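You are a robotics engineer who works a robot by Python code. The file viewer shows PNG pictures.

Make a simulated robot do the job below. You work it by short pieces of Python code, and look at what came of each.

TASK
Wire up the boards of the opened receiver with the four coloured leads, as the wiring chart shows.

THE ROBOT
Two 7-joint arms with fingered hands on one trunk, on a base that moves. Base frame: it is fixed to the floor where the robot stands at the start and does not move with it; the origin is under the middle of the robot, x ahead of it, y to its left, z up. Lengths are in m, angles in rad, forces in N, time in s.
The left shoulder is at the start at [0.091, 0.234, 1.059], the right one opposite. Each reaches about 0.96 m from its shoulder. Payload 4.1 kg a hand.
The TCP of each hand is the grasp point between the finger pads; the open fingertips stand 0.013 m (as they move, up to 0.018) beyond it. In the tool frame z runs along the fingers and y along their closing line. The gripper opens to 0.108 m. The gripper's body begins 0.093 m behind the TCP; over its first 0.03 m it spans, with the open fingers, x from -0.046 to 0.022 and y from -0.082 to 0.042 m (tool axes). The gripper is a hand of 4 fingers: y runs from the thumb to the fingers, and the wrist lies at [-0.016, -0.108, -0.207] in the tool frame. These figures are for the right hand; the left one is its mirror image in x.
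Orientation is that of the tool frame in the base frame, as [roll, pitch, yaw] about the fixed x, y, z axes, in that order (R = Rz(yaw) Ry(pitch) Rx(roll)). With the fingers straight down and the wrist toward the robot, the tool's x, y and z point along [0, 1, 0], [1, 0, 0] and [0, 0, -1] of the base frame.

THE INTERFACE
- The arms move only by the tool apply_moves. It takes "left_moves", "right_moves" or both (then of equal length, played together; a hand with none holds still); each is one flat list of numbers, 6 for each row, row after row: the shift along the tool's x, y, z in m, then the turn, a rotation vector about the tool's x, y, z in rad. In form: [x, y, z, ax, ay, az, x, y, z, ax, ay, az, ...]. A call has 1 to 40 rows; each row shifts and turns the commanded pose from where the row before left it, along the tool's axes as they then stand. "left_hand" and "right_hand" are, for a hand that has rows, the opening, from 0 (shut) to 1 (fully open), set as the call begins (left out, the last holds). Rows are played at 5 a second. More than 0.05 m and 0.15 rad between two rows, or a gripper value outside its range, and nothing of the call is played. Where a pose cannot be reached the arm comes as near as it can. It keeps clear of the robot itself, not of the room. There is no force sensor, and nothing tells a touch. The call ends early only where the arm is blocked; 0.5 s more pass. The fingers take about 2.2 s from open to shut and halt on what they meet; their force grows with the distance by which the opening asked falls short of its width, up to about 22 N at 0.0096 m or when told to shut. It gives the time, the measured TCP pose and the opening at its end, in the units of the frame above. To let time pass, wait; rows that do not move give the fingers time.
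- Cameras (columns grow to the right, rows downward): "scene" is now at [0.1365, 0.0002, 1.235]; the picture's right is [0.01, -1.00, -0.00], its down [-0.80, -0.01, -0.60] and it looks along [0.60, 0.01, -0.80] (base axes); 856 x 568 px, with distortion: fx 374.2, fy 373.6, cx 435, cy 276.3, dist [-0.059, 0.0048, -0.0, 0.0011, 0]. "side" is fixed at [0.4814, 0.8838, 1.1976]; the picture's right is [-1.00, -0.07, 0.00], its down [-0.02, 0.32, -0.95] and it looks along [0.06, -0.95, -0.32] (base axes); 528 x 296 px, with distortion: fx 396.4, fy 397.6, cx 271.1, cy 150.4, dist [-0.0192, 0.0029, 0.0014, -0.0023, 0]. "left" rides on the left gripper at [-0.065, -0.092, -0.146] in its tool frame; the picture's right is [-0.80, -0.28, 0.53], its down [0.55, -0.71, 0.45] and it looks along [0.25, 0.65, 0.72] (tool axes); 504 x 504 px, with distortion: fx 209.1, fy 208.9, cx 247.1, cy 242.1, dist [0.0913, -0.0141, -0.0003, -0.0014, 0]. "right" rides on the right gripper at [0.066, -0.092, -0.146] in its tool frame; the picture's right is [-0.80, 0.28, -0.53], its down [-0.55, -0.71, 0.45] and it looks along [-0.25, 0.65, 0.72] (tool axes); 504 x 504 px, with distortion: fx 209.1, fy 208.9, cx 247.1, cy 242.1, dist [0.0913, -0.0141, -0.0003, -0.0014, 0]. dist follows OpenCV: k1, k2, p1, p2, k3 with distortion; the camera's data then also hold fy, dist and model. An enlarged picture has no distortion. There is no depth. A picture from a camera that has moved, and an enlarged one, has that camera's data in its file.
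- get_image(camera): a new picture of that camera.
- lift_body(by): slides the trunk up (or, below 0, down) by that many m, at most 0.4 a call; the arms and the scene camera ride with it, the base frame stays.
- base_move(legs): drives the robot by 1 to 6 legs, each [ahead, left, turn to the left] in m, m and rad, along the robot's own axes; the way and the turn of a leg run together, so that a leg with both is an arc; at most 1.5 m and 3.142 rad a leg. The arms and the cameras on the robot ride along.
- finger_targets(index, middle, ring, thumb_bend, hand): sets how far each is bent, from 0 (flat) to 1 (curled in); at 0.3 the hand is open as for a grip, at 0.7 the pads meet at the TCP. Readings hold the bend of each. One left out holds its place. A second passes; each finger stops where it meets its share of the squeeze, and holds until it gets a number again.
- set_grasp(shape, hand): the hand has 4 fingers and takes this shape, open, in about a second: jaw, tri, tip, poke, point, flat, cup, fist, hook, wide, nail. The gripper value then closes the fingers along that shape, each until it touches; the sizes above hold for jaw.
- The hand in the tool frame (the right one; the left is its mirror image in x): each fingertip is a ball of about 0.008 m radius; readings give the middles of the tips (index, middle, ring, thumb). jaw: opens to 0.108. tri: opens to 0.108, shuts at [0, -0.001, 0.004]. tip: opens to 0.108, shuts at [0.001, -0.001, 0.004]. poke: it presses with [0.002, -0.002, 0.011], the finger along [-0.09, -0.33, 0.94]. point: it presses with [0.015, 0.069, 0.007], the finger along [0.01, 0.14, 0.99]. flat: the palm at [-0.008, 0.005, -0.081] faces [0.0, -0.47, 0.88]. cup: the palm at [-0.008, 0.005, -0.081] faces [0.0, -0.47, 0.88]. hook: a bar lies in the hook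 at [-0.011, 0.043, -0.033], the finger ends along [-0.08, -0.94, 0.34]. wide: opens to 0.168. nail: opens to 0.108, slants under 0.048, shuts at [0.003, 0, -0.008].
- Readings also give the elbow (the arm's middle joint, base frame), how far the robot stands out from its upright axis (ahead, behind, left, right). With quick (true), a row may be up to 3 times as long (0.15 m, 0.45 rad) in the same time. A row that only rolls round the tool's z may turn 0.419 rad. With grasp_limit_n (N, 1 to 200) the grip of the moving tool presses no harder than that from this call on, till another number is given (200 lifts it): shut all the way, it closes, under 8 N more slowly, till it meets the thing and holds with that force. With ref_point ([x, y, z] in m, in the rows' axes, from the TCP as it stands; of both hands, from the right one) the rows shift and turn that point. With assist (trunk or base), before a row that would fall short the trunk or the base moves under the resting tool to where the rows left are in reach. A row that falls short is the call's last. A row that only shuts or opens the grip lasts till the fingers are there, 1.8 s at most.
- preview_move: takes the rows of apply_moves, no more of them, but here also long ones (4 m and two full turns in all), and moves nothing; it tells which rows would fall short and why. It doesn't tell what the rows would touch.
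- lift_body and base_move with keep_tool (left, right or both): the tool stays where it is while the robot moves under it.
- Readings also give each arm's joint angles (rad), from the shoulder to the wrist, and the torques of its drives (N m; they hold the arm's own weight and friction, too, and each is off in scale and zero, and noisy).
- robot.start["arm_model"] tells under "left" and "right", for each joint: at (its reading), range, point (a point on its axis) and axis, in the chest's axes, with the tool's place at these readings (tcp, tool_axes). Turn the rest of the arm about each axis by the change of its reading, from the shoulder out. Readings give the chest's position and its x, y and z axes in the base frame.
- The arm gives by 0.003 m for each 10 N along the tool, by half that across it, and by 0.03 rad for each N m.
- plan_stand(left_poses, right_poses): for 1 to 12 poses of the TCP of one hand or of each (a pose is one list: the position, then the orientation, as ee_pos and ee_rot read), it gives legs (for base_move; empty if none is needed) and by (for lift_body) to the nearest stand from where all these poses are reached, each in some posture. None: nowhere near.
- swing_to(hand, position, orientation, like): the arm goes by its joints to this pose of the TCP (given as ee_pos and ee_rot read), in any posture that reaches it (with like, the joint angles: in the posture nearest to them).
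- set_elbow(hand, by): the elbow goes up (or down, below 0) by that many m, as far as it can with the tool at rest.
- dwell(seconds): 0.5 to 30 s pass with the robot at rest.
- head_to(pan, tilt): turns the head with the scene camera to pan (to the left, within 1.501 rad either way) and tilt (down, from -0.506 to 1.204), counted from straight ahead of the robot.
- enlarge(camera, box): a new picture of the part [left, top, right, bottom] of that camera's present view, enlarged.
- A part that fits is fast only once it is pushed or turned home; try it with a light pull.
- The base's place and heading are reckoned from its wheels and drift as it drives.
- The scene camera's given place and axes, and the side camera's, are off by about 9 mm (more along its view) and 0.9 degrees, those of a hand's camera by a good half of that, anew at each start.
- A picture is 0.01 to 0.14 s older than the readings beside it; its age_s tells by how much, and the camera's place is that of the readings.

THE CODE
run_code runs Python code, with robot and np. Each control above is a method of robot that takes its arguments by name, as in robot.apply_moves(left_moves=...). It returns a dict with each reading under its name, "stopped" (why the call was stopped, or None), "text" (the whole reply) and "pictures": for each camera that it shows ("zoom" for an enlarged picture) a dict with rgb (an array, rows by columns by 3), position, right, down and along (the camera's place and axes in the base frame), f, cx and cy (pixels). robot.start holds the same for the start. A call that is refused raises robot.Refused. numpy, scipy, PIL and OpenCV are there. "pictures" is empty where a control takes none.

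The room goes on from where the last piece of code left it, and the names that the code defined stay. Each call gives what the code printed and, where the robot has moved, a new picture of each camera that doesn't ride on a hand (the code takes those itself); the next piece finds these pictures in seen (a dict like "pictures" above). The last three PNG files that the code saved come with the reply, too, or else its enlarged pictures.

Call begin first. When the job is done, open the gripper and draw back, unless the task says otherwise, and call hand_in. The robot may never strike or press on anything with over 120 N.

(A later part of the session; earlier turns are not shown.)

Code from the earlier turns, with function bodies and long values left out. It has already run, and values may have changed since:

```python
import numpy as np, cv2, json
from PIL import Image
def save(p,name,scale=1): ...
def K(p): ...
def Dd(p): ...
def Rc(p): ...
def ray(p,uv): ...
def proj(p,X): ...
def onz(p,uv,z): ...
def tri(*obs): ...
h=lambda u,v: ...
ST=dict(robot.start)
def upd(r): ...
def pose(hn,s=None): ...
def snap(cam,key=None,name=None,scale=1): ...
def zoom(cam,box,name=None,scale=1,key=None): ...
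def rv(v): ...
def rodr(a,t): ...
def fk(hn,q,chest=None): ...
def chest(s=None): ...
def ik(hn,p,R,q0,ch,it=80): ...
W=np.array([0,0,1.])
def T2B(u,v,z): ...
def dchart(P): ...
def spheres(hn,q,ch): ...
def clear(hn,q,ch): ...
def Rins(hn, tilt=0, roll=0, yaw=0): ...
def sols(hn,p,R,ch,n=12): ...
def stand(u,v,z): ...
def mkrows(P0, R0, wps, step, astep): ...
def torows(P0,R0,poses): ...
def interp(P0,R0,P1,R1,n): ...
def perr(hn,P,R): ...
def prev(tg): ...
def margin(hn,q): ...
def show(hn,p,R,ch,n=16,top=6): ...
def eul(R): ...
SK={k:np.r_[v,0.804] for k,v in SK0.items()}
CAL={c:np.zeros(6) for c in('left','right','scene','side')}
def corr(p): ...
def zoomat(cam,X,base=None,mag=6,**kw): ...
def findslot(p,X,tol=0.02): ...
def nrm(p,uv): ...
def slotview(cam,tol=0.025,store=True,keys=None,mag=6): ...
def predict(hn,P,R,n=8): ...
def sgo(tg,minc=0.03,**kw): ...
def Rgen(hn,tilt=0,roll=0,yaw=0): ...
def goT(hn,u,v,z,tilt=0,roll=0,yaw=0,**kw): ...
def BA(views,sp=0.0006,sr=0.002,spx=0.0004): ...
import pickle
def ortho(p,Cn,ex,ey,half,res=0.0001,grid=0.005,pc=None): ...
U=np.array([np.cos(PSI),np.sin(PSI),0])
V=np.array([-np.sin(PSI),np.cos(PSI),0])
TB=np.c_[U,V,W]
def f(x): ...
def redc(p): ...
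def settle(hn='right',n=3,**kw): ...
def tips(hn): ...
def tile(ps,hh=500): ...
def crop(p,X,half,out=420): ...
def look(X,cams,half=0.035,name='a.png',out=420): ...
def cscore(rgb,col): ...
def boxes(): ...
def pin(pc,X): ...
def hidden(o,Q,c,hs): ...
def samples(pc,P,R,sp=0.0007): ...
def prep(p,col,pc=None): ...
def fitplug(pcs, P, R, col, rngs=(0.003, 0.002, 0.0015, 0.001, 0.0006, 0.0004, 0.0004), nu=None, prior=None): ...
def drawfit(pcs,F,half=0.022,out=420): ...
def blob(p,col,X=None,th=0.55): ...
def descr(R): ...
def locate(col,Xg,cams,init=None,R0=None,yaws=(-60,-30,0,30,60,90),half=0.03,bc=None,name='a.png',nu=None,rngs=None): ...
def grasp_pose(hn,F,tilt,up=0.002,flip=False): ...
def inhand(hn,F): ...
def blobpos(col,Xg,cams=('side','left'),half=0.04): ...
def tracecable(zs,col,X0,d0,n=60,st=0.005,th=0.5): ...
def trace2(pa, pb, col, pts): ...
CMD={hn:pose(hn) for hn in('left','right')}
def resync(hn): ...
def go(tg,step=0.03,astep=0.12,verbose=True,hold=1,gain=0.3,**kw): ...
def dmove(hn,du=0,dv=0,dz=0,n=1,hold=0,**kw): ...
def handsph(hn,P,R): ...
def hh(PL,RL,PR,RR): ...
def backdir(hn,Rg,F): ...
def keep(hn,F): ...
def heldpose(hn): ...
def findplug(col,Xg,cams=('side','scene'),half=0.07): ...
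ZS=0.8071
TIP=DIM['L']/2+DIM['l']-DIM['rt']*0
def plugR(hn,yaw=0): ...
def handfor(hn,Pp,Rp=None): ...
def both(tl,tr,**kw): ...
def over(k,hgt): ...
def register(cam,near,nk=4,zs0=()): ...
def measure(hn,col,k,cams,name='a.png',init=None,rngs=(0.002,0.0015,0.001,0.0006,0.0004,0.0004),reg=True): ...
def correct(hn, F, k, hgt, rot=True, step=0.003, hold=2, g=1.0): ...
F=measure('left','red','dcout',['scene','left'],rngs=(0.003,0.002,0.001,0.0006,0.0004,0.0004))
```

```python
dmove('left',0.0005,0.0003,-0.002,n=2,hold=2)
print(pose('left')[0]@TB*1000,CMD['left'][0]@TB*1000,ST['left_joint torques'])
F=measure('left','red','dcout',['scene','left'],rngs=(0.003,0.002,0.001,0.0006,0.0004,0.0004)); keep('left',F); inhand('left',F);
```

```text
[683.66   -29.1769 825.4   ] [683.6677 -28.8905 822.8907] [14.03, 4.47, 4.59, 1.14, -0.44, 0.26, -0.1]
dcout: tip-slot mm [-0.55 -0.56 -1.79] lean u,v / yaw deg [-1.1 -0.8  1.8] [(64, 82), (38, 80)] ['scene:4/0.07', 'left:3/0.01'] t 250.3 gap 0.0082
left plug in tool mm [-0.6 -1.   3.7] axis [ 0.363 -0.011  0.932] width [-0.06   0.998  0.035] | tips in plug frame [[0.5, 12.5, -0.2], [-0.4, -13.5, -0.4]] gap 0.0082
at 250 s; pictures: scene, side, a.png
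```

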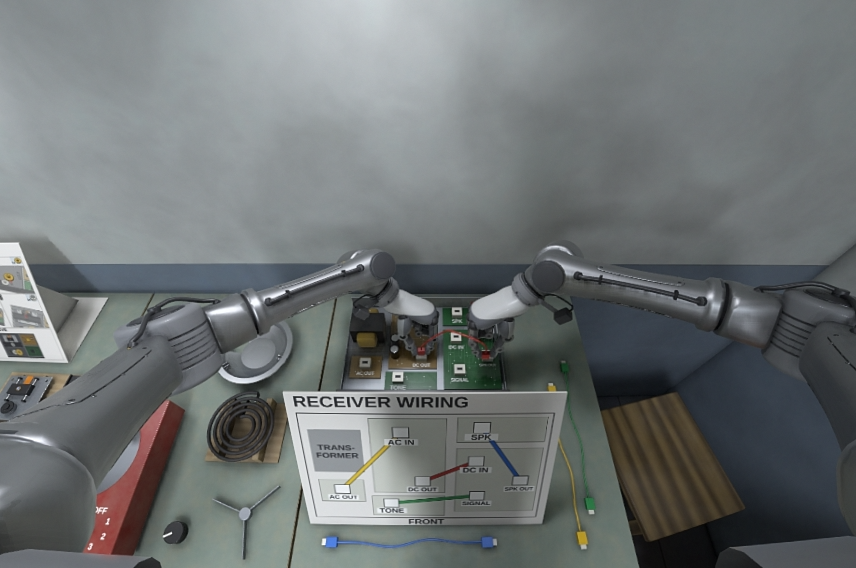

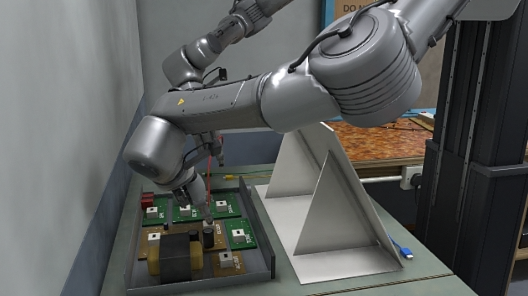

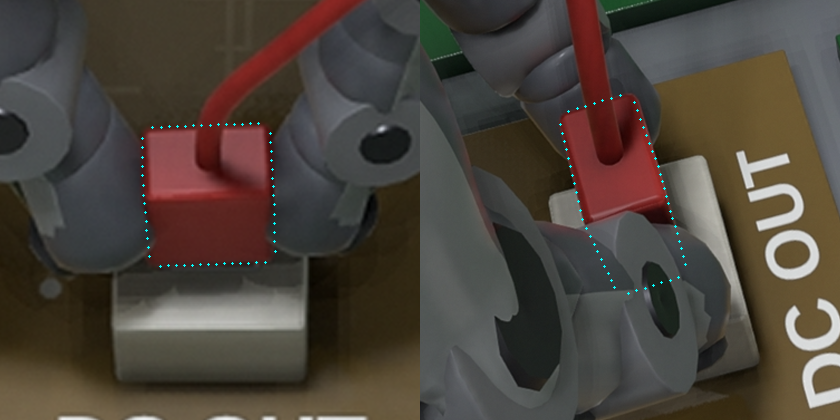

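```python
for i in range(4):
    dmove('left',0,0,-0.002,n=1,hold=2)
    print(pose('left')[0]@TB*1000,CMD['left'][0]@TB*1000,ST['left_joint torques'])
    F=measure('left','red','dcout',['scene','left'],rngs=(0.003,0.002,0.001,0.0006,0.0004,0.0004)); keep('left',F); inhand('left',F)
    if F['d'][2]<-6.6 or pose('left')[0][2]-CMD['left'][0][2]>0.006 or abs(F['ang'][0])>6: break
```

```text
[682.807  -29.2259 824.5   ] [683.6677 -28.8905 820.8907] [14.36, 3.69, 4.17, 1.74, -0.57, 0.3, -0.01]
dcout: tip-slot mm [-0.53 -0.49 -2.63] lean u,v / yaw deg [-1.  -0.6  1.8] [(58, 82), (39, 81)] ['scene:4/0.08', 'left:3/0.03'] t 251.4 gap 0.0082
left plug in tool mm [ 0.1 -0.9  3.3] axis [ 0.366 -0.015  0.931] width [-0.058  0.998  0.039] | tips in plug frame [[0.5, 12.5, 0.6], [-0.3, -13.5, 0.5]] gap 0.0082
[684.3349 -29.7009 820.3   ] [683.6677 -28.8905 818.8907] [14.14, 4.25, 4.53, 1.98, -0.49, 0.39, 0.04]
dcout: tip-slot mm [-0.63 -0.64 -5.9 ] lean u,v / yaw deg [-2.6 -0.7  2.3] [(61, 82), (29, 81)] ['scene:4/0.12', 'left:3/0.01'] t 252.5 gap 0.0082
left plug in tool mm [-1.2 -1.4  2.9] axis [ 0.339 -0.016  0.94 ] width [-0.049  0.998  0.034] | tips in plug frame [[1.4, 12.9, -0.4], [0.6, -13.1, -0.8]] gap 0.0082
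[683.1063 -29.9473 822.4   ] [683.6677 -28.8905 816.8907] [14.77, 3.13, 4.95, 2.24, -0.49, 0.4, -0.06]
dcout: tip-slot mm [-0.64 -0.61 -6.38] lean u,v / yaw deg [-2.  -0.9  2.3] [(59, 82), (35, 81)] ['scene:4/0.17', 'left:3/0.02'] t 253.6 gap 0.0082
left plug in tool mm [ 0.7 -1.7  4.8] axis [ 0.347 -0.011  0.938] width [-0.052  0.998  0.031] | tips in plug frame [[-1.1, 13.2, 0.7], [-2.0, -12.8, 0.3]] gap 0.0082
[683.9657 -30.2145 820.5   ] [683.6677 -28.8905 814.8907] [12.6, 2.82, 3.38, 1.34, -0.65, 0.45, -0.12]
dcout: tip-slot mm [-0.57 -0.7  -6.46] lean u,v / yaw deg [-1.9 -1.3  2.4] [(64, 82), (34, 80)] ['scene:4/0.06', 'left:3/0.01'] t 254.7 gap 0.0087
left plug in tool mm [-0.7 -2.   3.5] axis [ 0.348 -0.003  0.938] width [-0.054  0.998  0.023] | tips in plug frame [[0.8, 13.5, -0.1], [-0.3, -12.4, -0.6]] gap 0.0087
at 255 s; pictures: scene, side, a.png
```

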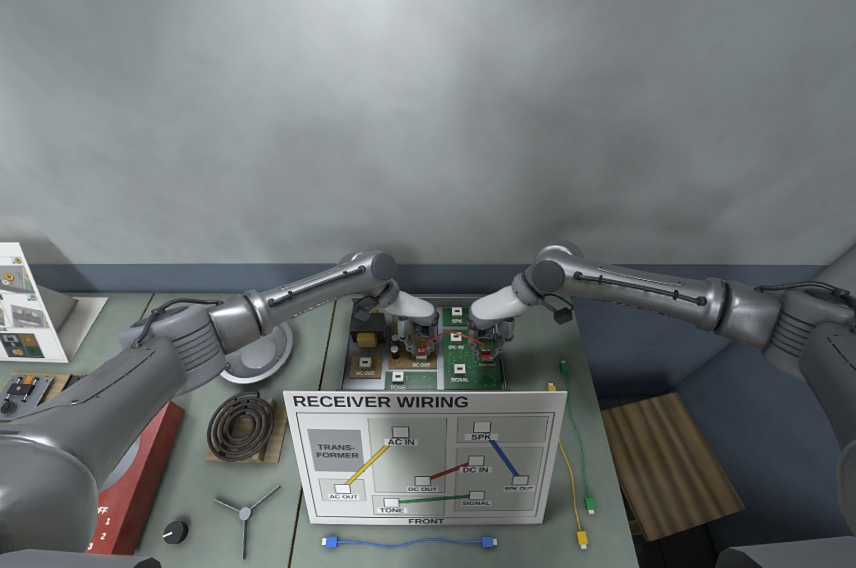

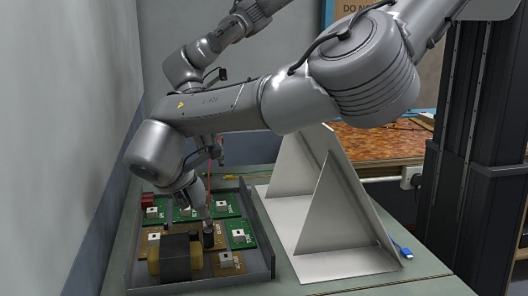

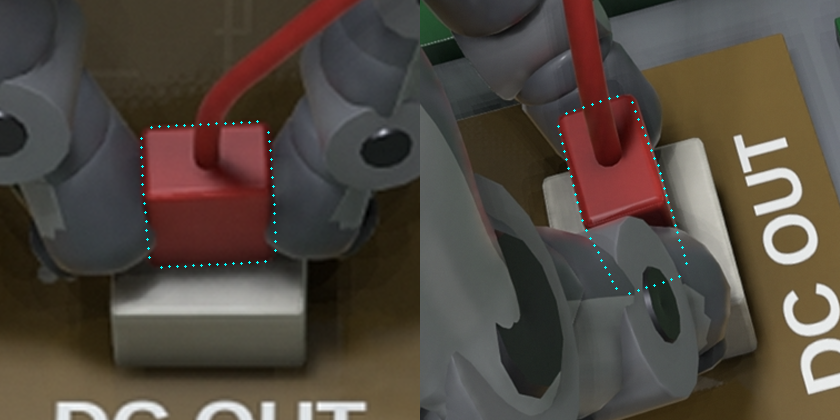

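```python
dmove('left',0,-0.0005,0.0055,n=2,hold=1)
settle('left',3,left_hand=0,grasp_limit_n=2)
print(ST['left_finger_gap'],ST['left_joint torques'])
dmove('left',0,0,0.0025,n=2,hold=2)
print(pose('left')[0]@TB*1000,CMD['left'][0]@TB*1000,ST['left_joint torques'],ST['right_finger_gap'])
F=measure('left','red','dcout',['scene','left'],init=(F['P'],F['R']),name=None); inhand('left',F)
settle('left',2,left_hand=0.24,grasp_limit_n=200)
F=measure('left','red','dcout',['scene','left'],init=(F['P'],F['R']))
```

```text
0.0097 [16.4, 3.23, 6.19, 3.13, 0.08, -0.08, 0.03]
[682.425  -29.1071 823.7   ] [683.6677 -29.3905 822.8907] [16.12, 4.61, 6.69, 4.23, 0.25, -0.22, 0.18] 0.0092
dcout: tip-slot mm [-0.59 -0.55 -6.42] lean u,v / yaw deg [-1.4 -1.2  2.4] [(69, 82), (36, 80)] ['scene:4/0.12', 'left:3/0.01'] t 258.2 gap 0.0085
left plug in tool mm [ 1.7 -1.   5.9] axis [ 0.357 -0.007  0.934] width [-0.053  0.998  0.028] | tips in plug frame [[-2.1, 14.4, 1.3], [-3.5, -15.4, 0.8]] gap 0.0085
dcout: tip-slot mm [-0.44 -0.46 -6.45] lean u,v / yaw deg [-1.1 -0.9  2. ] [(75, 82), (48, 80)] ['scene:4/0.11', 'left:3/0.01'] t 259.8 gap 0.0252
at 260 s; pictures: scene, side, a.png
```

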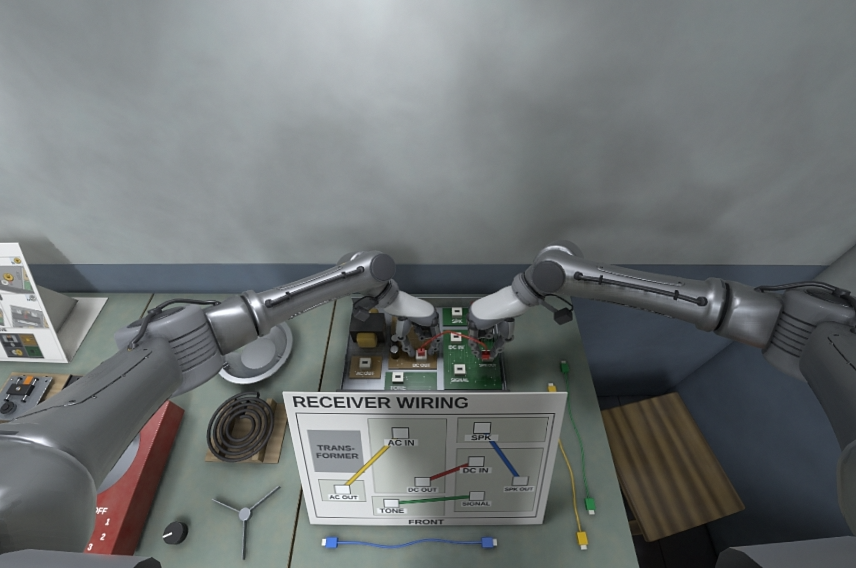

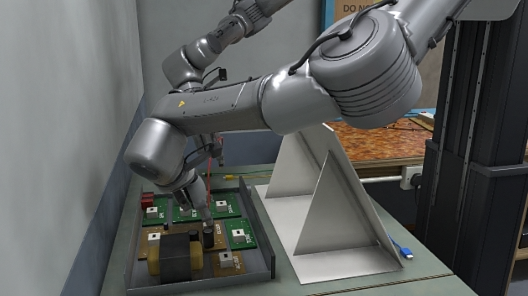

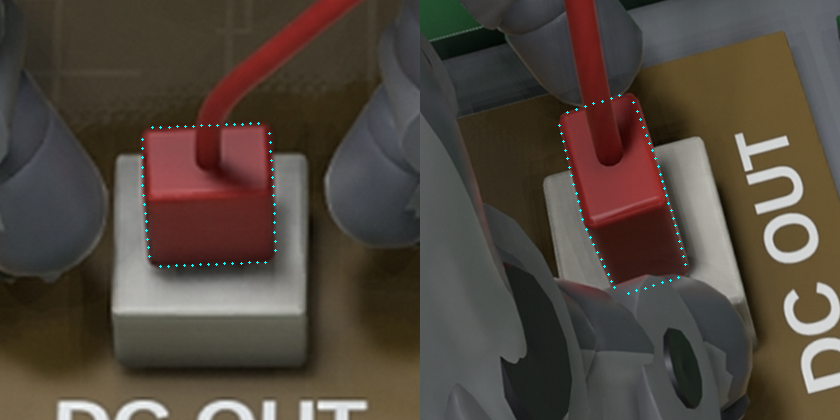

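```python
P,R=CMD['left']
go({'left':(P+T2B(0.02,0,0.025),R)},step=0.008,verbose=False,hold=0)
sgo({'left':(P+T2B(0.02,0.05,0.10),R)},step=0.02,minc=0.02,verbose=False,hold=0)
goT('left',0.66,0.10,1.03,tilt=5)
P,R=heldpose('right')
F=locate('red',P,['side','scene','right'],init=P,R0=R,yaws=(0,),name='b.png'); inhand('right',F); keep('right',F)
tg=handfor('right',over('dcin',0.04)); print(predict('right',*tg))
sgo({'right':tg},step=0.012,minc=0.02)
snap('right',None,'r.png',2); zoom('scene',[380,270,530,380],'a.png');
```

```text
left err [-1.9 -0.3  0.3] [-0.1  0.2  0.1] clr [0.132 0.136 0.282] q [ 0.77  1.02 -0.96  2.09  1.58 -1.04 -0.52] gap 0.0252 t 264.5
red [ 0.6413 -0.1592  0.8895] axis [-0.007 -0.029 -1.   ] width [-0.023  0.999 -0.029] yaw 1.3 ['side', 'scene', 'right'] [(27, 98), (48, 81), (35, 82)] sh [[-0.0, 0.1, -0.2], [-0.6, -0.2, -0.4], [0.6, 0.1, 0.5]]
right plug in tool mm [-0.8 -0.3  8.2] axis [-0.266 -0.026  0.964] width [0.036 0.999 0.037] | tips in plug frame [[-3.8, 12.7, -0.5], [-5.2, -14.4, 0.3]] gap 0.0092
(array([0.0945, 0.031 , 0.117 ]), True, array([ 0.8555,  0.5555, -1.1452,  1.3511,  1.7189, -0.9867, -0.7904]))
right err [1.  0.3 0.2] [ 0.  -0.2  0.1] clr [0.13  0.033 0.122] q [ 0.85  0.57 -1.15  1.38  1.71 -0.98 -0.78] gap 0.0092 t 266.8
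at 267 s; pictures: scene, side, b.png, r.png, a.png
```

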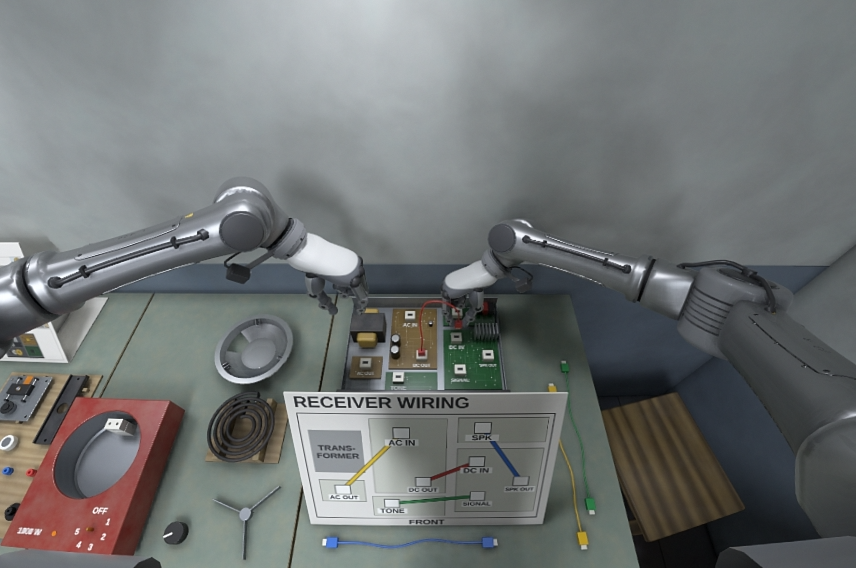

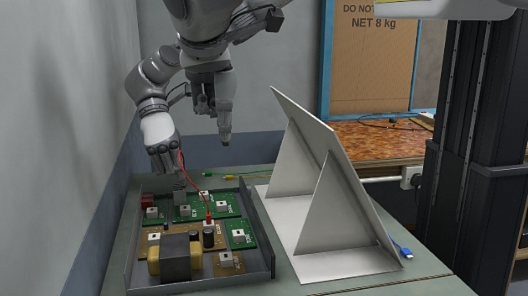

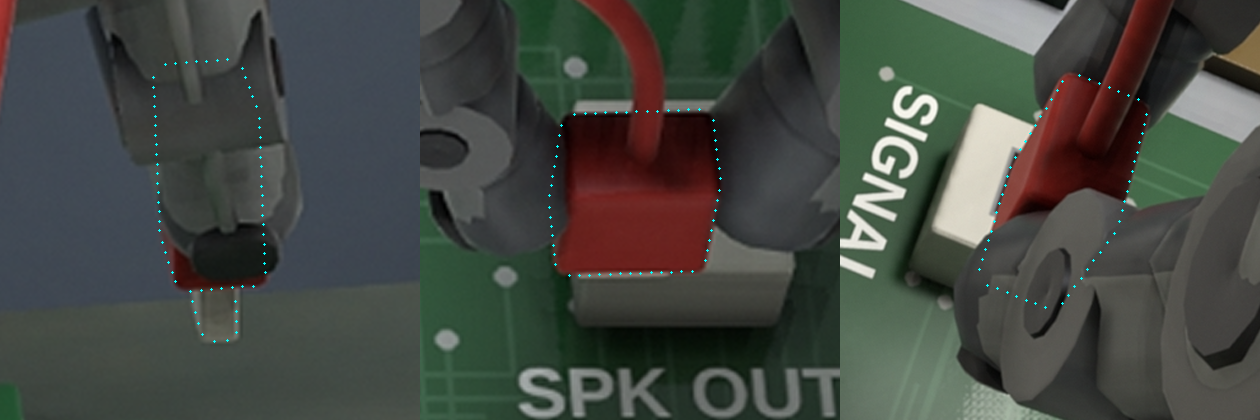

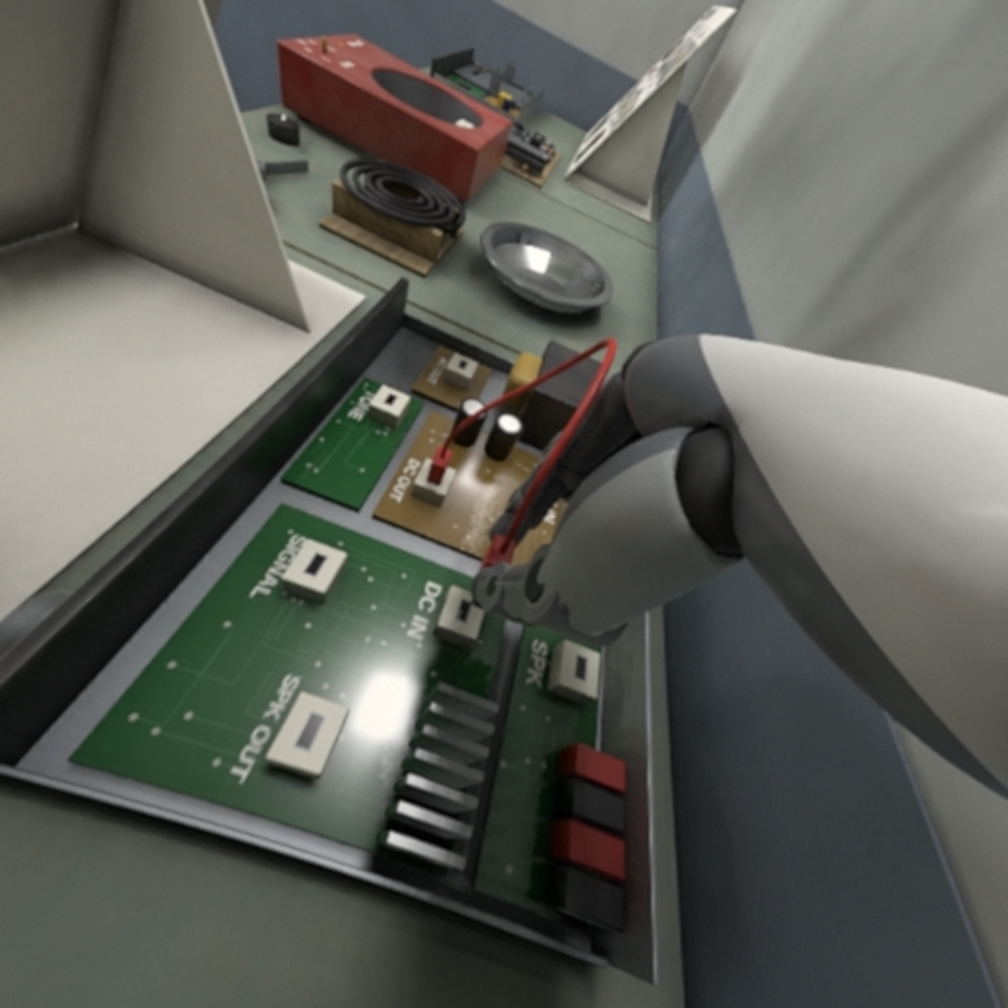

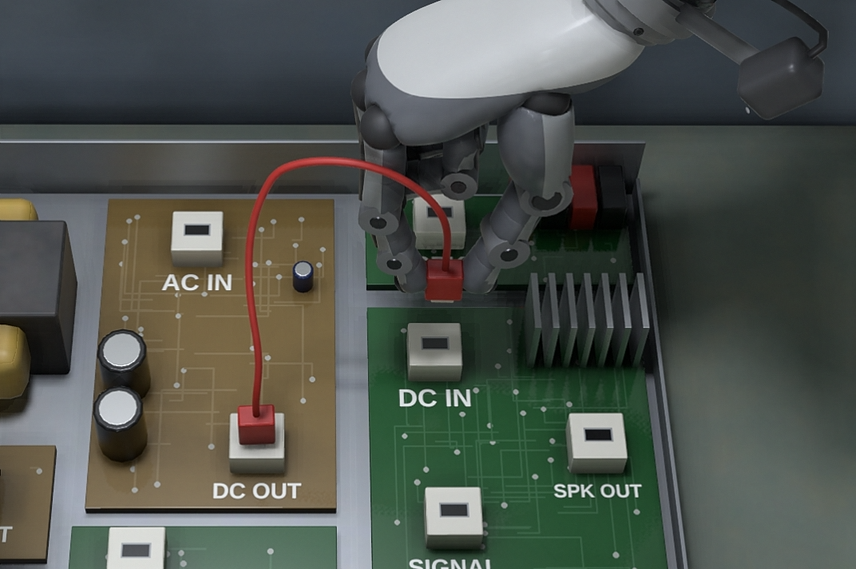

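```python
RG=(0.003,0.002,0.001,0.0006,0.0004,0.0004)
def align(hn,col,k,cams,hg=(0.007,0.003),tol=0.6,it=4,grip=12):
    go({hn:handfor(hn,over(k,hg[0]))},step=0.008,hold=2,verbose=False,**{hn+'_hand':0,'grasp_limit_n':grip})
    F=measure(hn,col,k,cams,name=None,rngs=RG); keep(hn,F)
    for i in range(it):
        correct(hn,F,k,hg[1],rot=np.abs(F['ang']).max()>2 and i<2,g=1 if i==0 else 0.8)
        F=measure(hn,col,k,cams,rngs=RG); keep(hn,F)
        if np.abs(F['d'][:2]).max()<tol: break
    inhand(hn,F); print(ST[hn+'_joint torques']); return F
F=align('right','red','dcin',['scene','right','side'])
```

```text
dcin: tip-slot mm [-0.43 -1.25  8.  ] lean u,v / yaw deg [ 1.7 -1.1 -3.4] [(55, 82), (35, 84), (33, 100)] ['scene:4/0.03', 'right:4/0.25', 'side:4/0.06'] t 269.5 gap 0.0091
dcin: tip-slot mm [0.05 0.34 3.2 ] lean u,v / yaw deg [-0.8  0.3  1.6] [(69, 95), (26, 85), (24, 99)] ['scene:4/0.04', 'right:4/0.06', 'side:4/0.06'] t 271.0 gap 0.0091
right plug in tool mm [-0.5  0.1  9.3] axis [-0.28  -0.038  0.959] width [0.002 0.999 0.04 ] | tips in plug frame [[-4.9, 12.2, -0.4], [-5.9, -14.9, 1.3]] gap 0.0091
[24.43, 4.49, 6.97, 3.09, 0.27, 0.07, 0.08]
at 271 s; pictures: scene, side, a.png
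```

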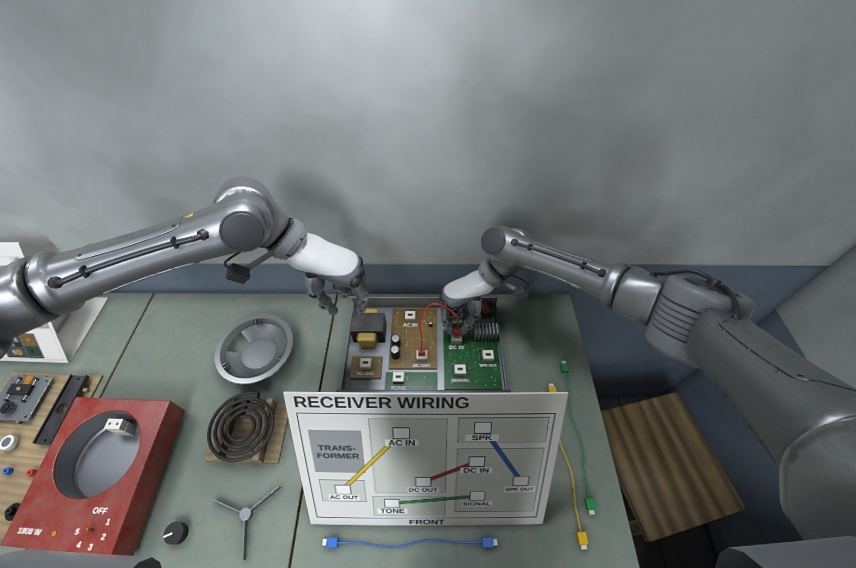

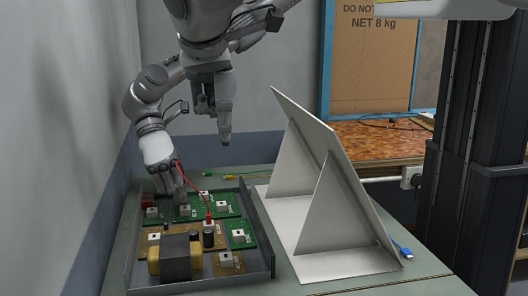

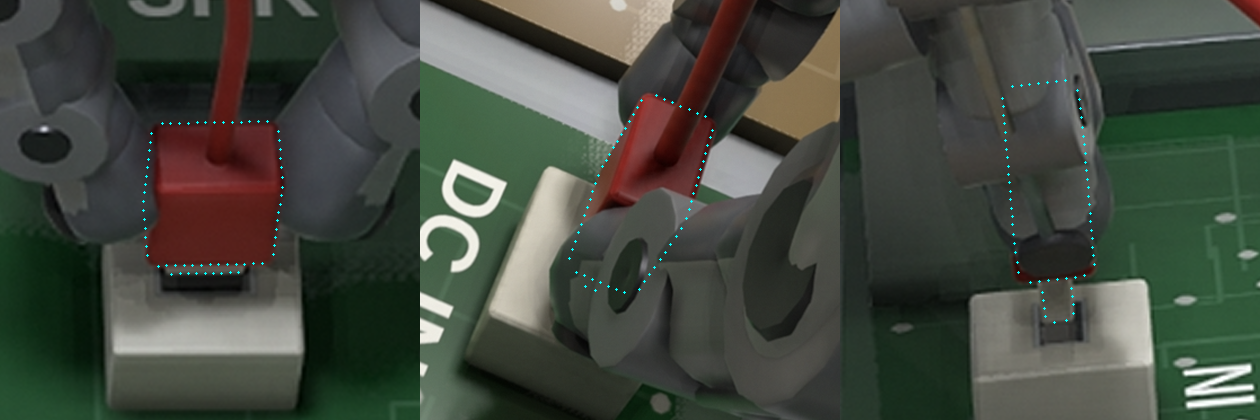

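```python
def push(hn,col,k,cams,F,n=10,first=0.003):
    last=None; tq0=np.array(ST[hn+'_joint torques'])
    for i in range(n):
        # keep the plug's body over the slot
        c=(F['P']-SK[k])@TB; du,dv=-0.6*c[0],-0.6*c[1]
        du=0 if abs(c[0])<0.0005 else np.clip(du,-0.0015,0.0015); dv=0 if abs(c[1])<0.0007 else np.clip(dv,-0.001,0.001)
        dmove(hn,du,dv,-(first if i==0 else 0.002),n=2 if i==0 else 1,hold=2)
        lag=(pose(hn)[0]-CMD[hn][0])@TB*1000
        F=measure(hn,col,k,cams,rngs=RG); keep(hn,F); print('   lag',lag.round(1),'dtorque',(np.array(ST[hn+'_joint torques'])-tq0).round(1)[:5])
        if F['d'][2]<-6.0 and last is not None and last<-6.0: break
        if lag[2]>7 or abs(F['ang'][0])>9 or abs(F['ang'][1])>7 or (F['d'][2]>-1 and lag[2]>3.5): print('HALT'); break
        last=F['d'][2]
    inhand(hn,F); return F
F=push('right','red','dcin',['scene','right','side'],F)
```

```text
dcin: tip-slot mm [-0.42 -0.1   0.92] lean u,v / yaw deg [-3.8  0.5  1.4] [(58, 99), (37, 85), (13, 99)] ['scene:4/0.03', 'right:4/0.05', 'side:4/0.06'] t 272.3 gap 0.0091
   lag [ 0.4 -1.8  1.9] dtorque [-0.6  0.3 -0.4 -0.1 -0.2]
dcin: tip-slot mm [-1.4  -0.81  0.32] lean u,v / yaw deg [-2.8 -1.5 -4.9] [(42, 99), (13, 85), (13, 100)] ['scene:4/0.02', 'right:4/0.05', 'side:4/0.06'] t 273.4 gap 0.0091
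   lag [-0.7 -1.4  0.5] dtorque [-1.9 -0.7 -1.4 -0.3 -0.2]
dcin: tip-slot mm [-3.29 -0.8  -0.5 ] lean u,v / yaw deg [-11.1  -1.2  -3. ] [(41, 106), (15, 89), (16, 100)] ['scene:4/0.03', 'right:4/0.05', 'side:4/0.06'] t 274.5 gap 0.0092
   lag [-0.4 -0.4  2. ] dtorque [-2.8 -0.2 -1.6 -1.  -0.5]
HALT
right plug in tool mm [ 0.5 -1.7  6.7] axis [-0.102 -0.062  0.993] width [-0.084  0.995  0.053] | tips in plug frame [[-2.4, 13.9, -1.7], [-3.2, -12.9, 2.1]] gap 0.0092
at 274 s; pictures: scene, side, a.png
```

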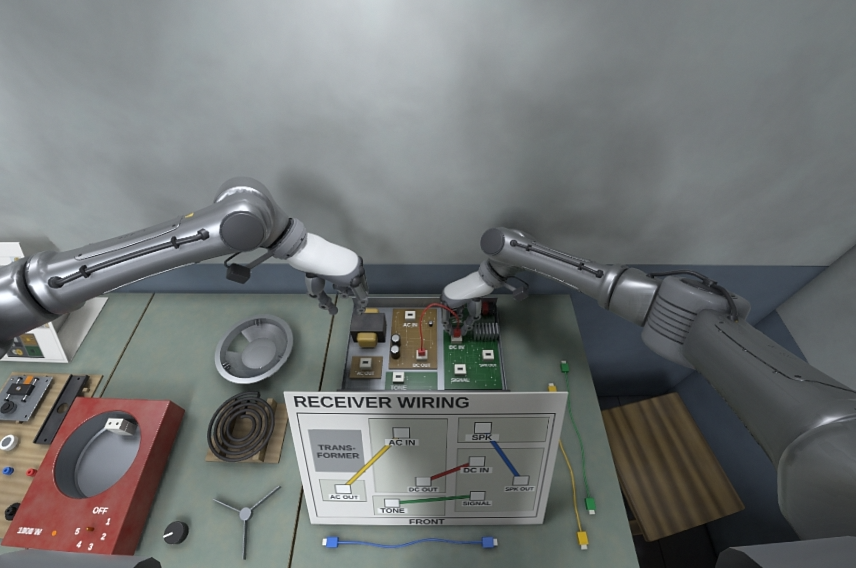

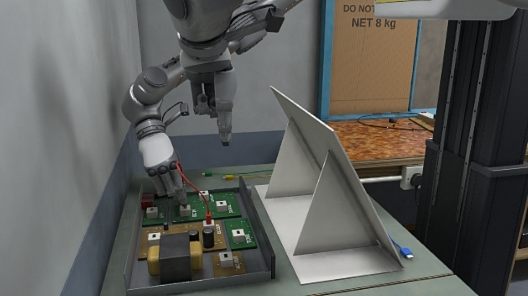

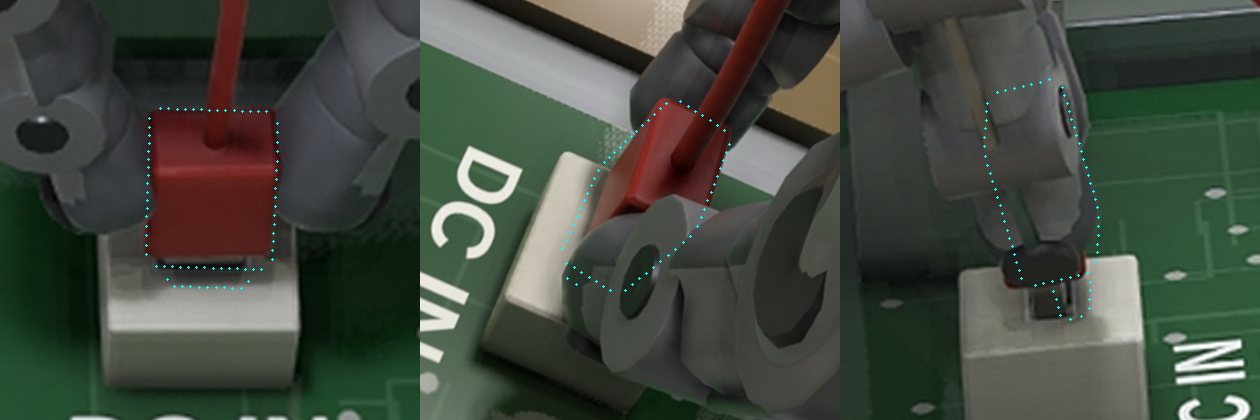

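```python
def measure(hn,col,k,cams,name='a.png',init=None,rngs=RG,reg=True,extra=()):
    P,R=init or heldpose(hn); zs=look(P+R[:,0]*0.008,cams,half=0.032,name=None); pcs=[];nu=[];info=[]
    for c,z in zs.items():
        pc=corr(z); ok=[]
        if reg:
            dP,dR,ok,e=register(c,SK[k],zs0=[z]); pc['position']=pc['position']+dP
            for a in('right','down','along'): pc[a]=dR@pc[a]
            info.append(f'{c}:{len(ok)}/{0 if e is None else e:.2f}')
        pcs.append(prep(z,col,pc)); nu.append(0.00012 if(len(ok)>=2 or c=='side') else 0.0006)
    inits=[(P,R)]+list(extra); hgt=(P+R[:,0]*TIP)[2]-ZS
    if hgt<0.004:
        w=V*np.sign(R[:,1]@V); Rt=np.c_[-W,w,np.cross(-W,w)]
        for dh in(0,0.0015,0.003,-0.0015):
            tip=np.r_[SK[k][:2],ZS+hgt+dh]; a=tip-(P+W*dh); a/=np.linalg.norm(a); w2=w-a*(a@w); w2/=np.linalg.norm(w2)
            inits.append((tip-a*TIP,np.c_[a,w2,np.cross(a,w2)]))
    else: inits+=[(P+W*0.0015,R),(P-W*0.0015,R)]
    Fs=[fitplug(pcs,p_,r_,col,rngs=rngs if i==0 else rngs[1:],nu=nu,prior=0.1) for i,(p_,r_) in enumerate(inits)]
    F=max(Fs,key=lambda f:f['score']); F['pcs']=pcs
    tip=F['P']+F['R'][:,0]*TIP; d=(tip-np.r_[SK[k][:2],ZS])@TB*1000; a=F['R'][:,0]@TB; w=F['R'][:,1]@TB; w=w*np.sign(w[1])
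    F['d']=d; F['ang']=np.degrees([np.arcsin(a[0]),np.arcsin(a[1]),np.arctan2(-w[0],w[1])])
    print(f'{k}: tip-slot mm',d.round(2),'lean u,v/yaw',F['ang'].round(1),F['inl'],[f['score'] for f in Fs],'t',ST['t'],'gap',ST[hn+'_finger_gap'])
    if name:
        im=drawfit(pcs,F,half=0.026); Image.fromarray(im).save(name)
    return F
F=measure('right','red','dcin',['scene','right','side']); keep('right',F); inhand('right',F);
```

```text
dcin: tip-slot mm [-0.43 -0.11 -0.94] lean u,v/yaw [-4.4  0.4  1.7] [(63, 99), (34, 86), (7, 99)] [70, 104, 103, 102, 90] t 274.5 gap 0.0092
right plug in tool mm [-0.5 -1.5  6.6] axis [-0.218 -0.036  0.975] width [0.007 0.999 0.039] | tips in plug frame [[-2.2, 13.9, -1.1], [-3.5, -13.2, 0.4]] gap 0.0092
at 274 s; pictures: a.png
```

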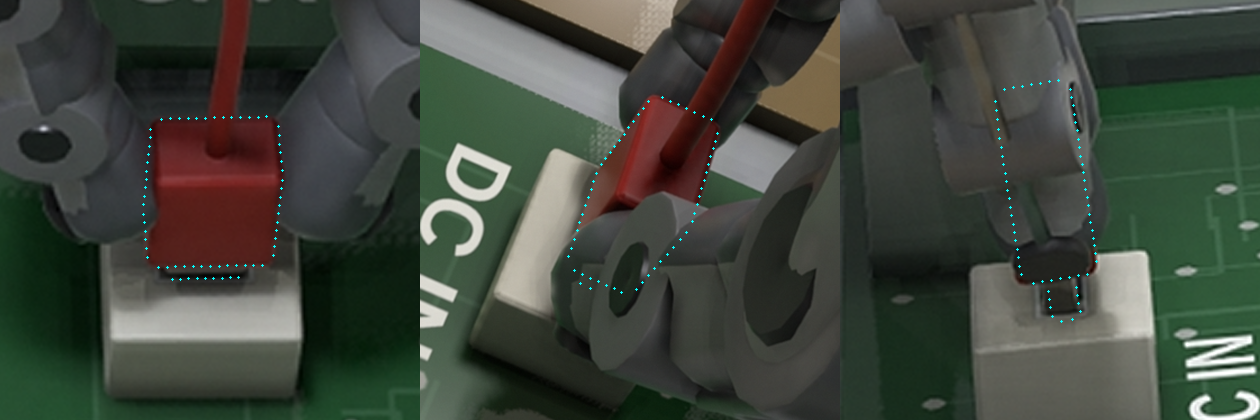

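```python
F=push('right','red','dcin',['scene','right','side'],F,first=0.002)
```

```text
dcin: tip-slot mm [-0.5  -0.06 -1.71] lean u,v/yaw [-2.6  0.7  1.5] [(60, 96), (36, 85), (5, 99)] [100, 100, 101, 58, 101] t 275.8 gap 0.0092
   lag [ 0.4 -1.1  3.8] dtorque [-0.9  0.1 -0.8 -0.4 -0.1]
dcin: tip-slot mm [-0.57 -0.08 -2.38] lean u,v/yaw [-3.7  0.4  1.7] [(60, 98), (40, 85), (4, 99)] [103, 103, 103, 104, 103] t 276.9 gap 0.0092
   lag [1.2 0.5 3.9] dtorque [-1.3 -0.2 -1.2 -0.4 -0.2]
dcin: tip-slot mm [-0.73  0.2  -5.13] lean u,v/yaw [-3.9  1.1  2.1] [(63, 98), (39, 85), (2, 99)] [102, 91, 94, 103, 104] t 278.0 gap 0.0092
   lag [ 1.4 -1.1  3.5] dtorque [-1.6  0.4 -0.9  0.1 -0.2]
dcin: tip-slot mm [-0.74 -0.17 -6.38] lean u,v/yaw [-2.1  0.2  1.6] [(63, 95), (36, 85), (1, 99)] [100, 62, 89, 88, 62] t 279.1 gap 0.0092
   lag [-0.6 -1.4  4.1] dtorque [-2.   0.1 -1.2 -0.6 -0.3]
dcin: tip-slot mm [-0.74  0.06 -6.34] lean u,v/yaw [-2.1  0.7  1.5] [(63, 95), (39, 84), (1, 99)] [103, 101, 101, 101, 100] t 280.2 gap 0.0092
   lag [-0.2 -1.4  5.6] dtorque [-2.3  0.1 -1.9 -1.5 -0.7]
right plug in tool mm [ 0.1 -0.3  5.7] axis [-0.257 -0.034  0.966] width [0.005 0.999 0.037] | tips in plug frame [[-1.2, 12.7, -0.7], [-2.3, -14.2, 1.0]] gap 0.0092
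at 280 s; pictures: scene, side, a.png
```

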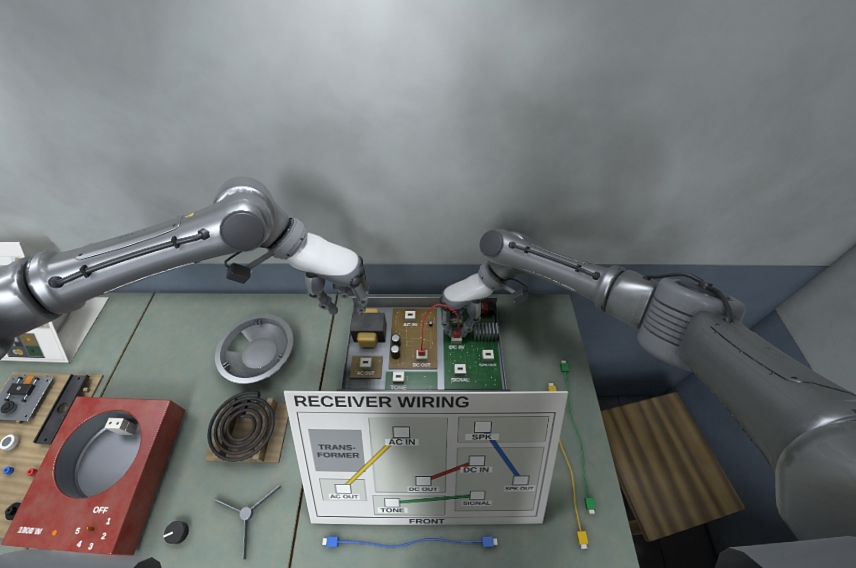

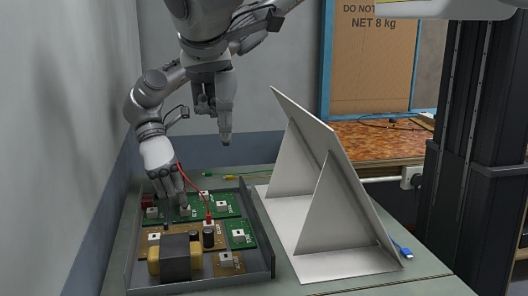

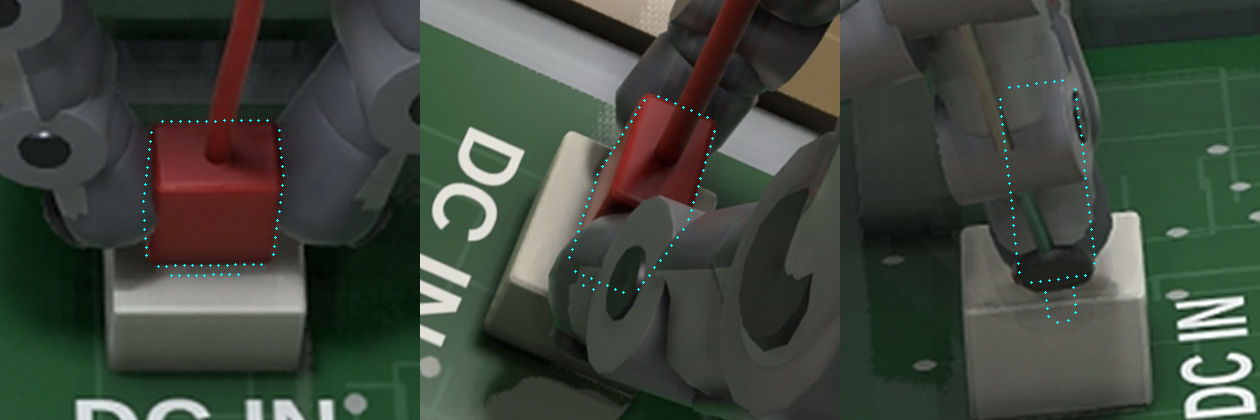

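```python
def release(hn,col,k,cams,F,opening=0.22):
    lag=(pose(hn)[0]-CMD[hn][0])@TB
    dmove(hn,lag[0]*0.7,lag[1]*0.7,lag[2]-0.0005,n=2,hold=1)
    settle(hn,3,**{hn+'_hand':0,'grasp_limit_n':2})
    dmove(hn,0,0,0.0025,n=2,hold=2)
    F=measure(hn,col,k,cams,init=(F['P'],F['R']),name=None); inhand(hn,F)
    settle(hn,2,**{hn+'_hand':opening,'grasp_limit_n':200})
    return F
F=release('right','red','dcin',['scene','right'],F)
P,R=CMD['right']
go({'right':(P+T2B(0.01,0,0.02),R)},step=0.007,verbose=False,hold=0)
go({'right':(P+T2B(0.015,-0.01,0.13),rv(V*np.radians(-8))@R)},step=0.015)
goT('right',0.66,-0.28,1.0)
F=measure('right','red','dcin',['scene','side'],init=(F['P'],F['R']),name='b.png')
zoom('scene',[335,280,515,395],'a.png',1.3);
```

```text
dcin: tip-slot mm [-0.66 -0.15 -6.3 ] lean u,v/yaw [-1.5  0.3  1.6] [(61, 95), (35, 85)] [93, 96, 94, 95, 96] t 283.3 gap 0.0094
right plug in tool mm [-1.3 -0.6  8.6] axis [-0.268 -0.04   0.963] width [0.004 0.999 0.043] | tips in plug frame [[-4.7, 13.4, -0.7], [-4.9, -15.3, 0.2]] gap 0.0094
right err [-0.8  0.3 -0.4] [ 0.2 -0.  -0. ] clr [0.174 0.034 0.207] q [ 0.92  0.7  -1.12  1.6   1.69 -0.99 -0.7 ] gap 0.0237 t 288.1
right err [ 0.3 -2.2  0.2] [ 0.2  0.2 -0.1] clr [0.131 0.151 0.253] q [ 0.71  1.2  -1.04  2.09  1.62 -0.86 -0.72] gap 0.0237 t 290.1
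dcin: tip-slot mm [-0.12 -0.1  -6.68] lean u,v/yaw [0.2 0.4 3.6] [(62, 81), (66, 99)] [128, 128, 128, 128, 128] t 290.1 gap 0.0237
at 290 s; pictures: scene, side, b.png, a.png
```

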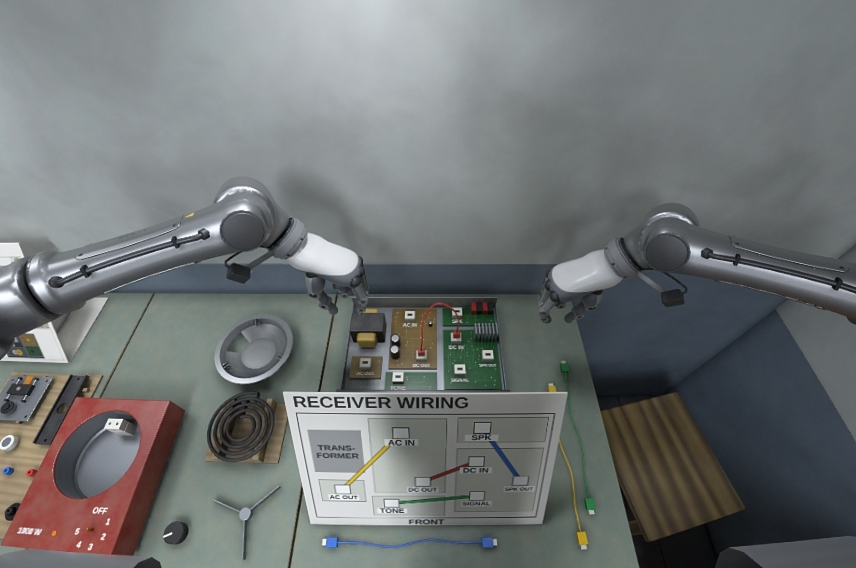

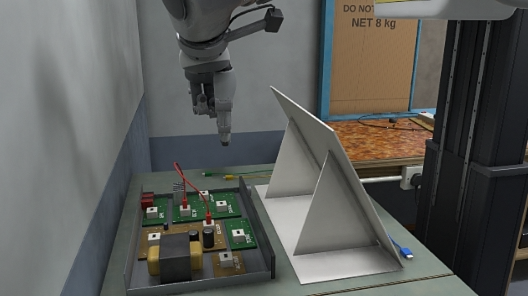

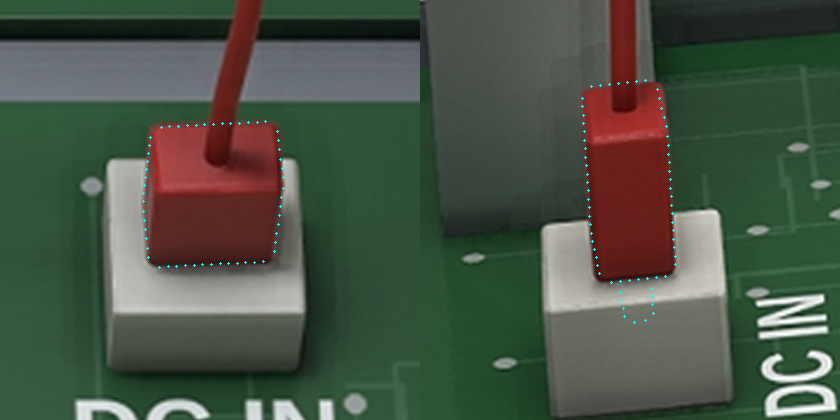

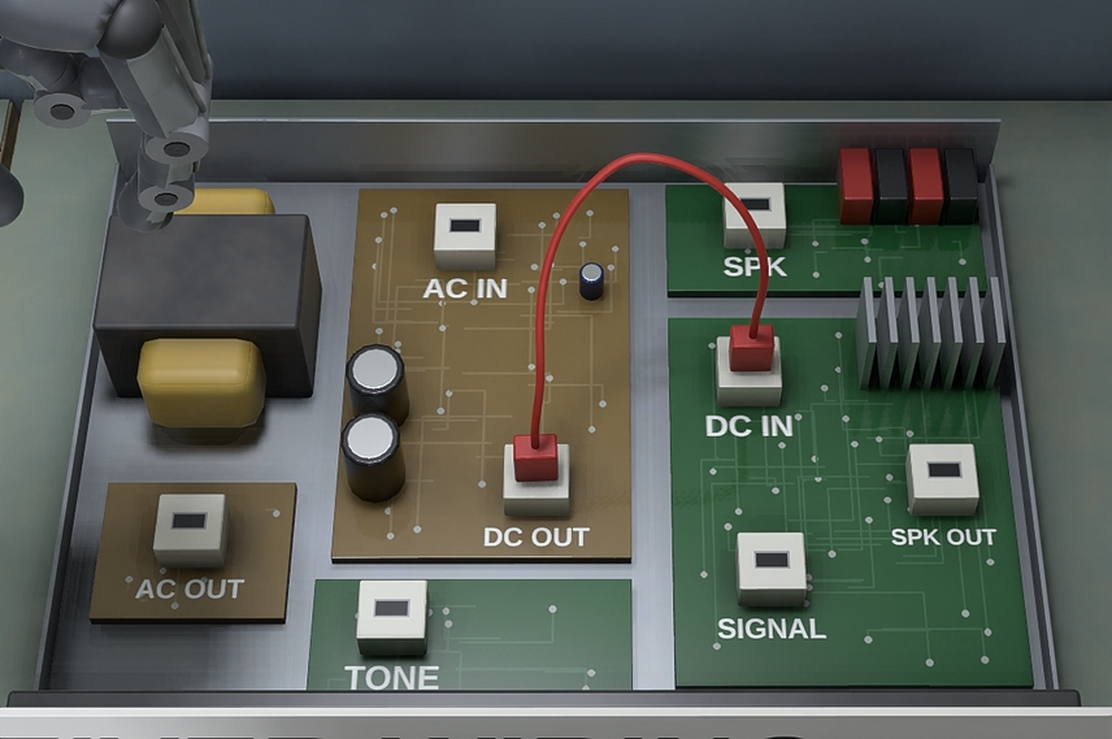

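```python
pickle.dump((CAL,SK),open('cal.pkl','wb'))
goT('right',0.67,-0.355,0.92)
upd(robot.set_grasp(shape='nail',hand='right'))
goT('right',0.675,-0.355,0.85,right_hand=0.25,hold=3)
Rflat=lambda a:np.c_[a,np.cross(W,a),W]
Xg=findplug('green',T2B(0.652,-0.353,0.784),('side','scene','right'),half=0.03)
FA=locate('green',Xg,['side','scene','right'],init=Xg,R0=Rflat(U),yaws=(0,))
print(ST['right_fingertips'],ST['right_finger_gap'])
for c,pc in zip(FA['cams'],FA['pcs']):
    uv=pin(pc,FA['P'])[0][0].astype(int); print(c,pc['rgb'][uv[1],uv[0]],pc['S'][uv[1],uv[0]])
```

```text
right err [ 0.5 -2.3  1.8] [-0.  -0.1 -0.2] clr [0.167 0.142 0.174] q [ 0.61  1.18 -1.04  1.84  1.76 -0.84 -1.08] gap 0.0237 t 291.9
right err [-0.2 -0.1 -0.8] [-0.  -0.1 -0.2] clr [0.194 0.138 0.102] q [ 0.56  1.05 -1.06  1.66  1.74 -0.82 -1.2 ] gap 0.0299 t 294.5
found [ 0.6571 -0.3544  0.7845] [0.0004, 0.0004, 0.0005]
green [ 0.6571 -0.3542  0.785 ] axis [ 0.999 -0.033  0.002] width [ 0.033  0.999 -0.042] yaw -1.9 ['side', 'scene', 'right'] [(95, 111), (87, 124), (85, 124)] sh [[0.5, 0.2, -0.6], [0.0, -0.0, 0.3], [-0.6, -0.1, 0.4]]
[[0.001, 0.0229, -0.007], [-0.0104, -0.0043, -0.0509], [-0.0271, -0.0076, -0.0593], [-0.0006, -0.0245, -0.009]] 0.0299
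side [18 57 29] 1.1468054
scene [26 76 42] 1.1028494
right [31 80 42] 1.1340748
at 295 s; pictures: scene, side, a.png
```

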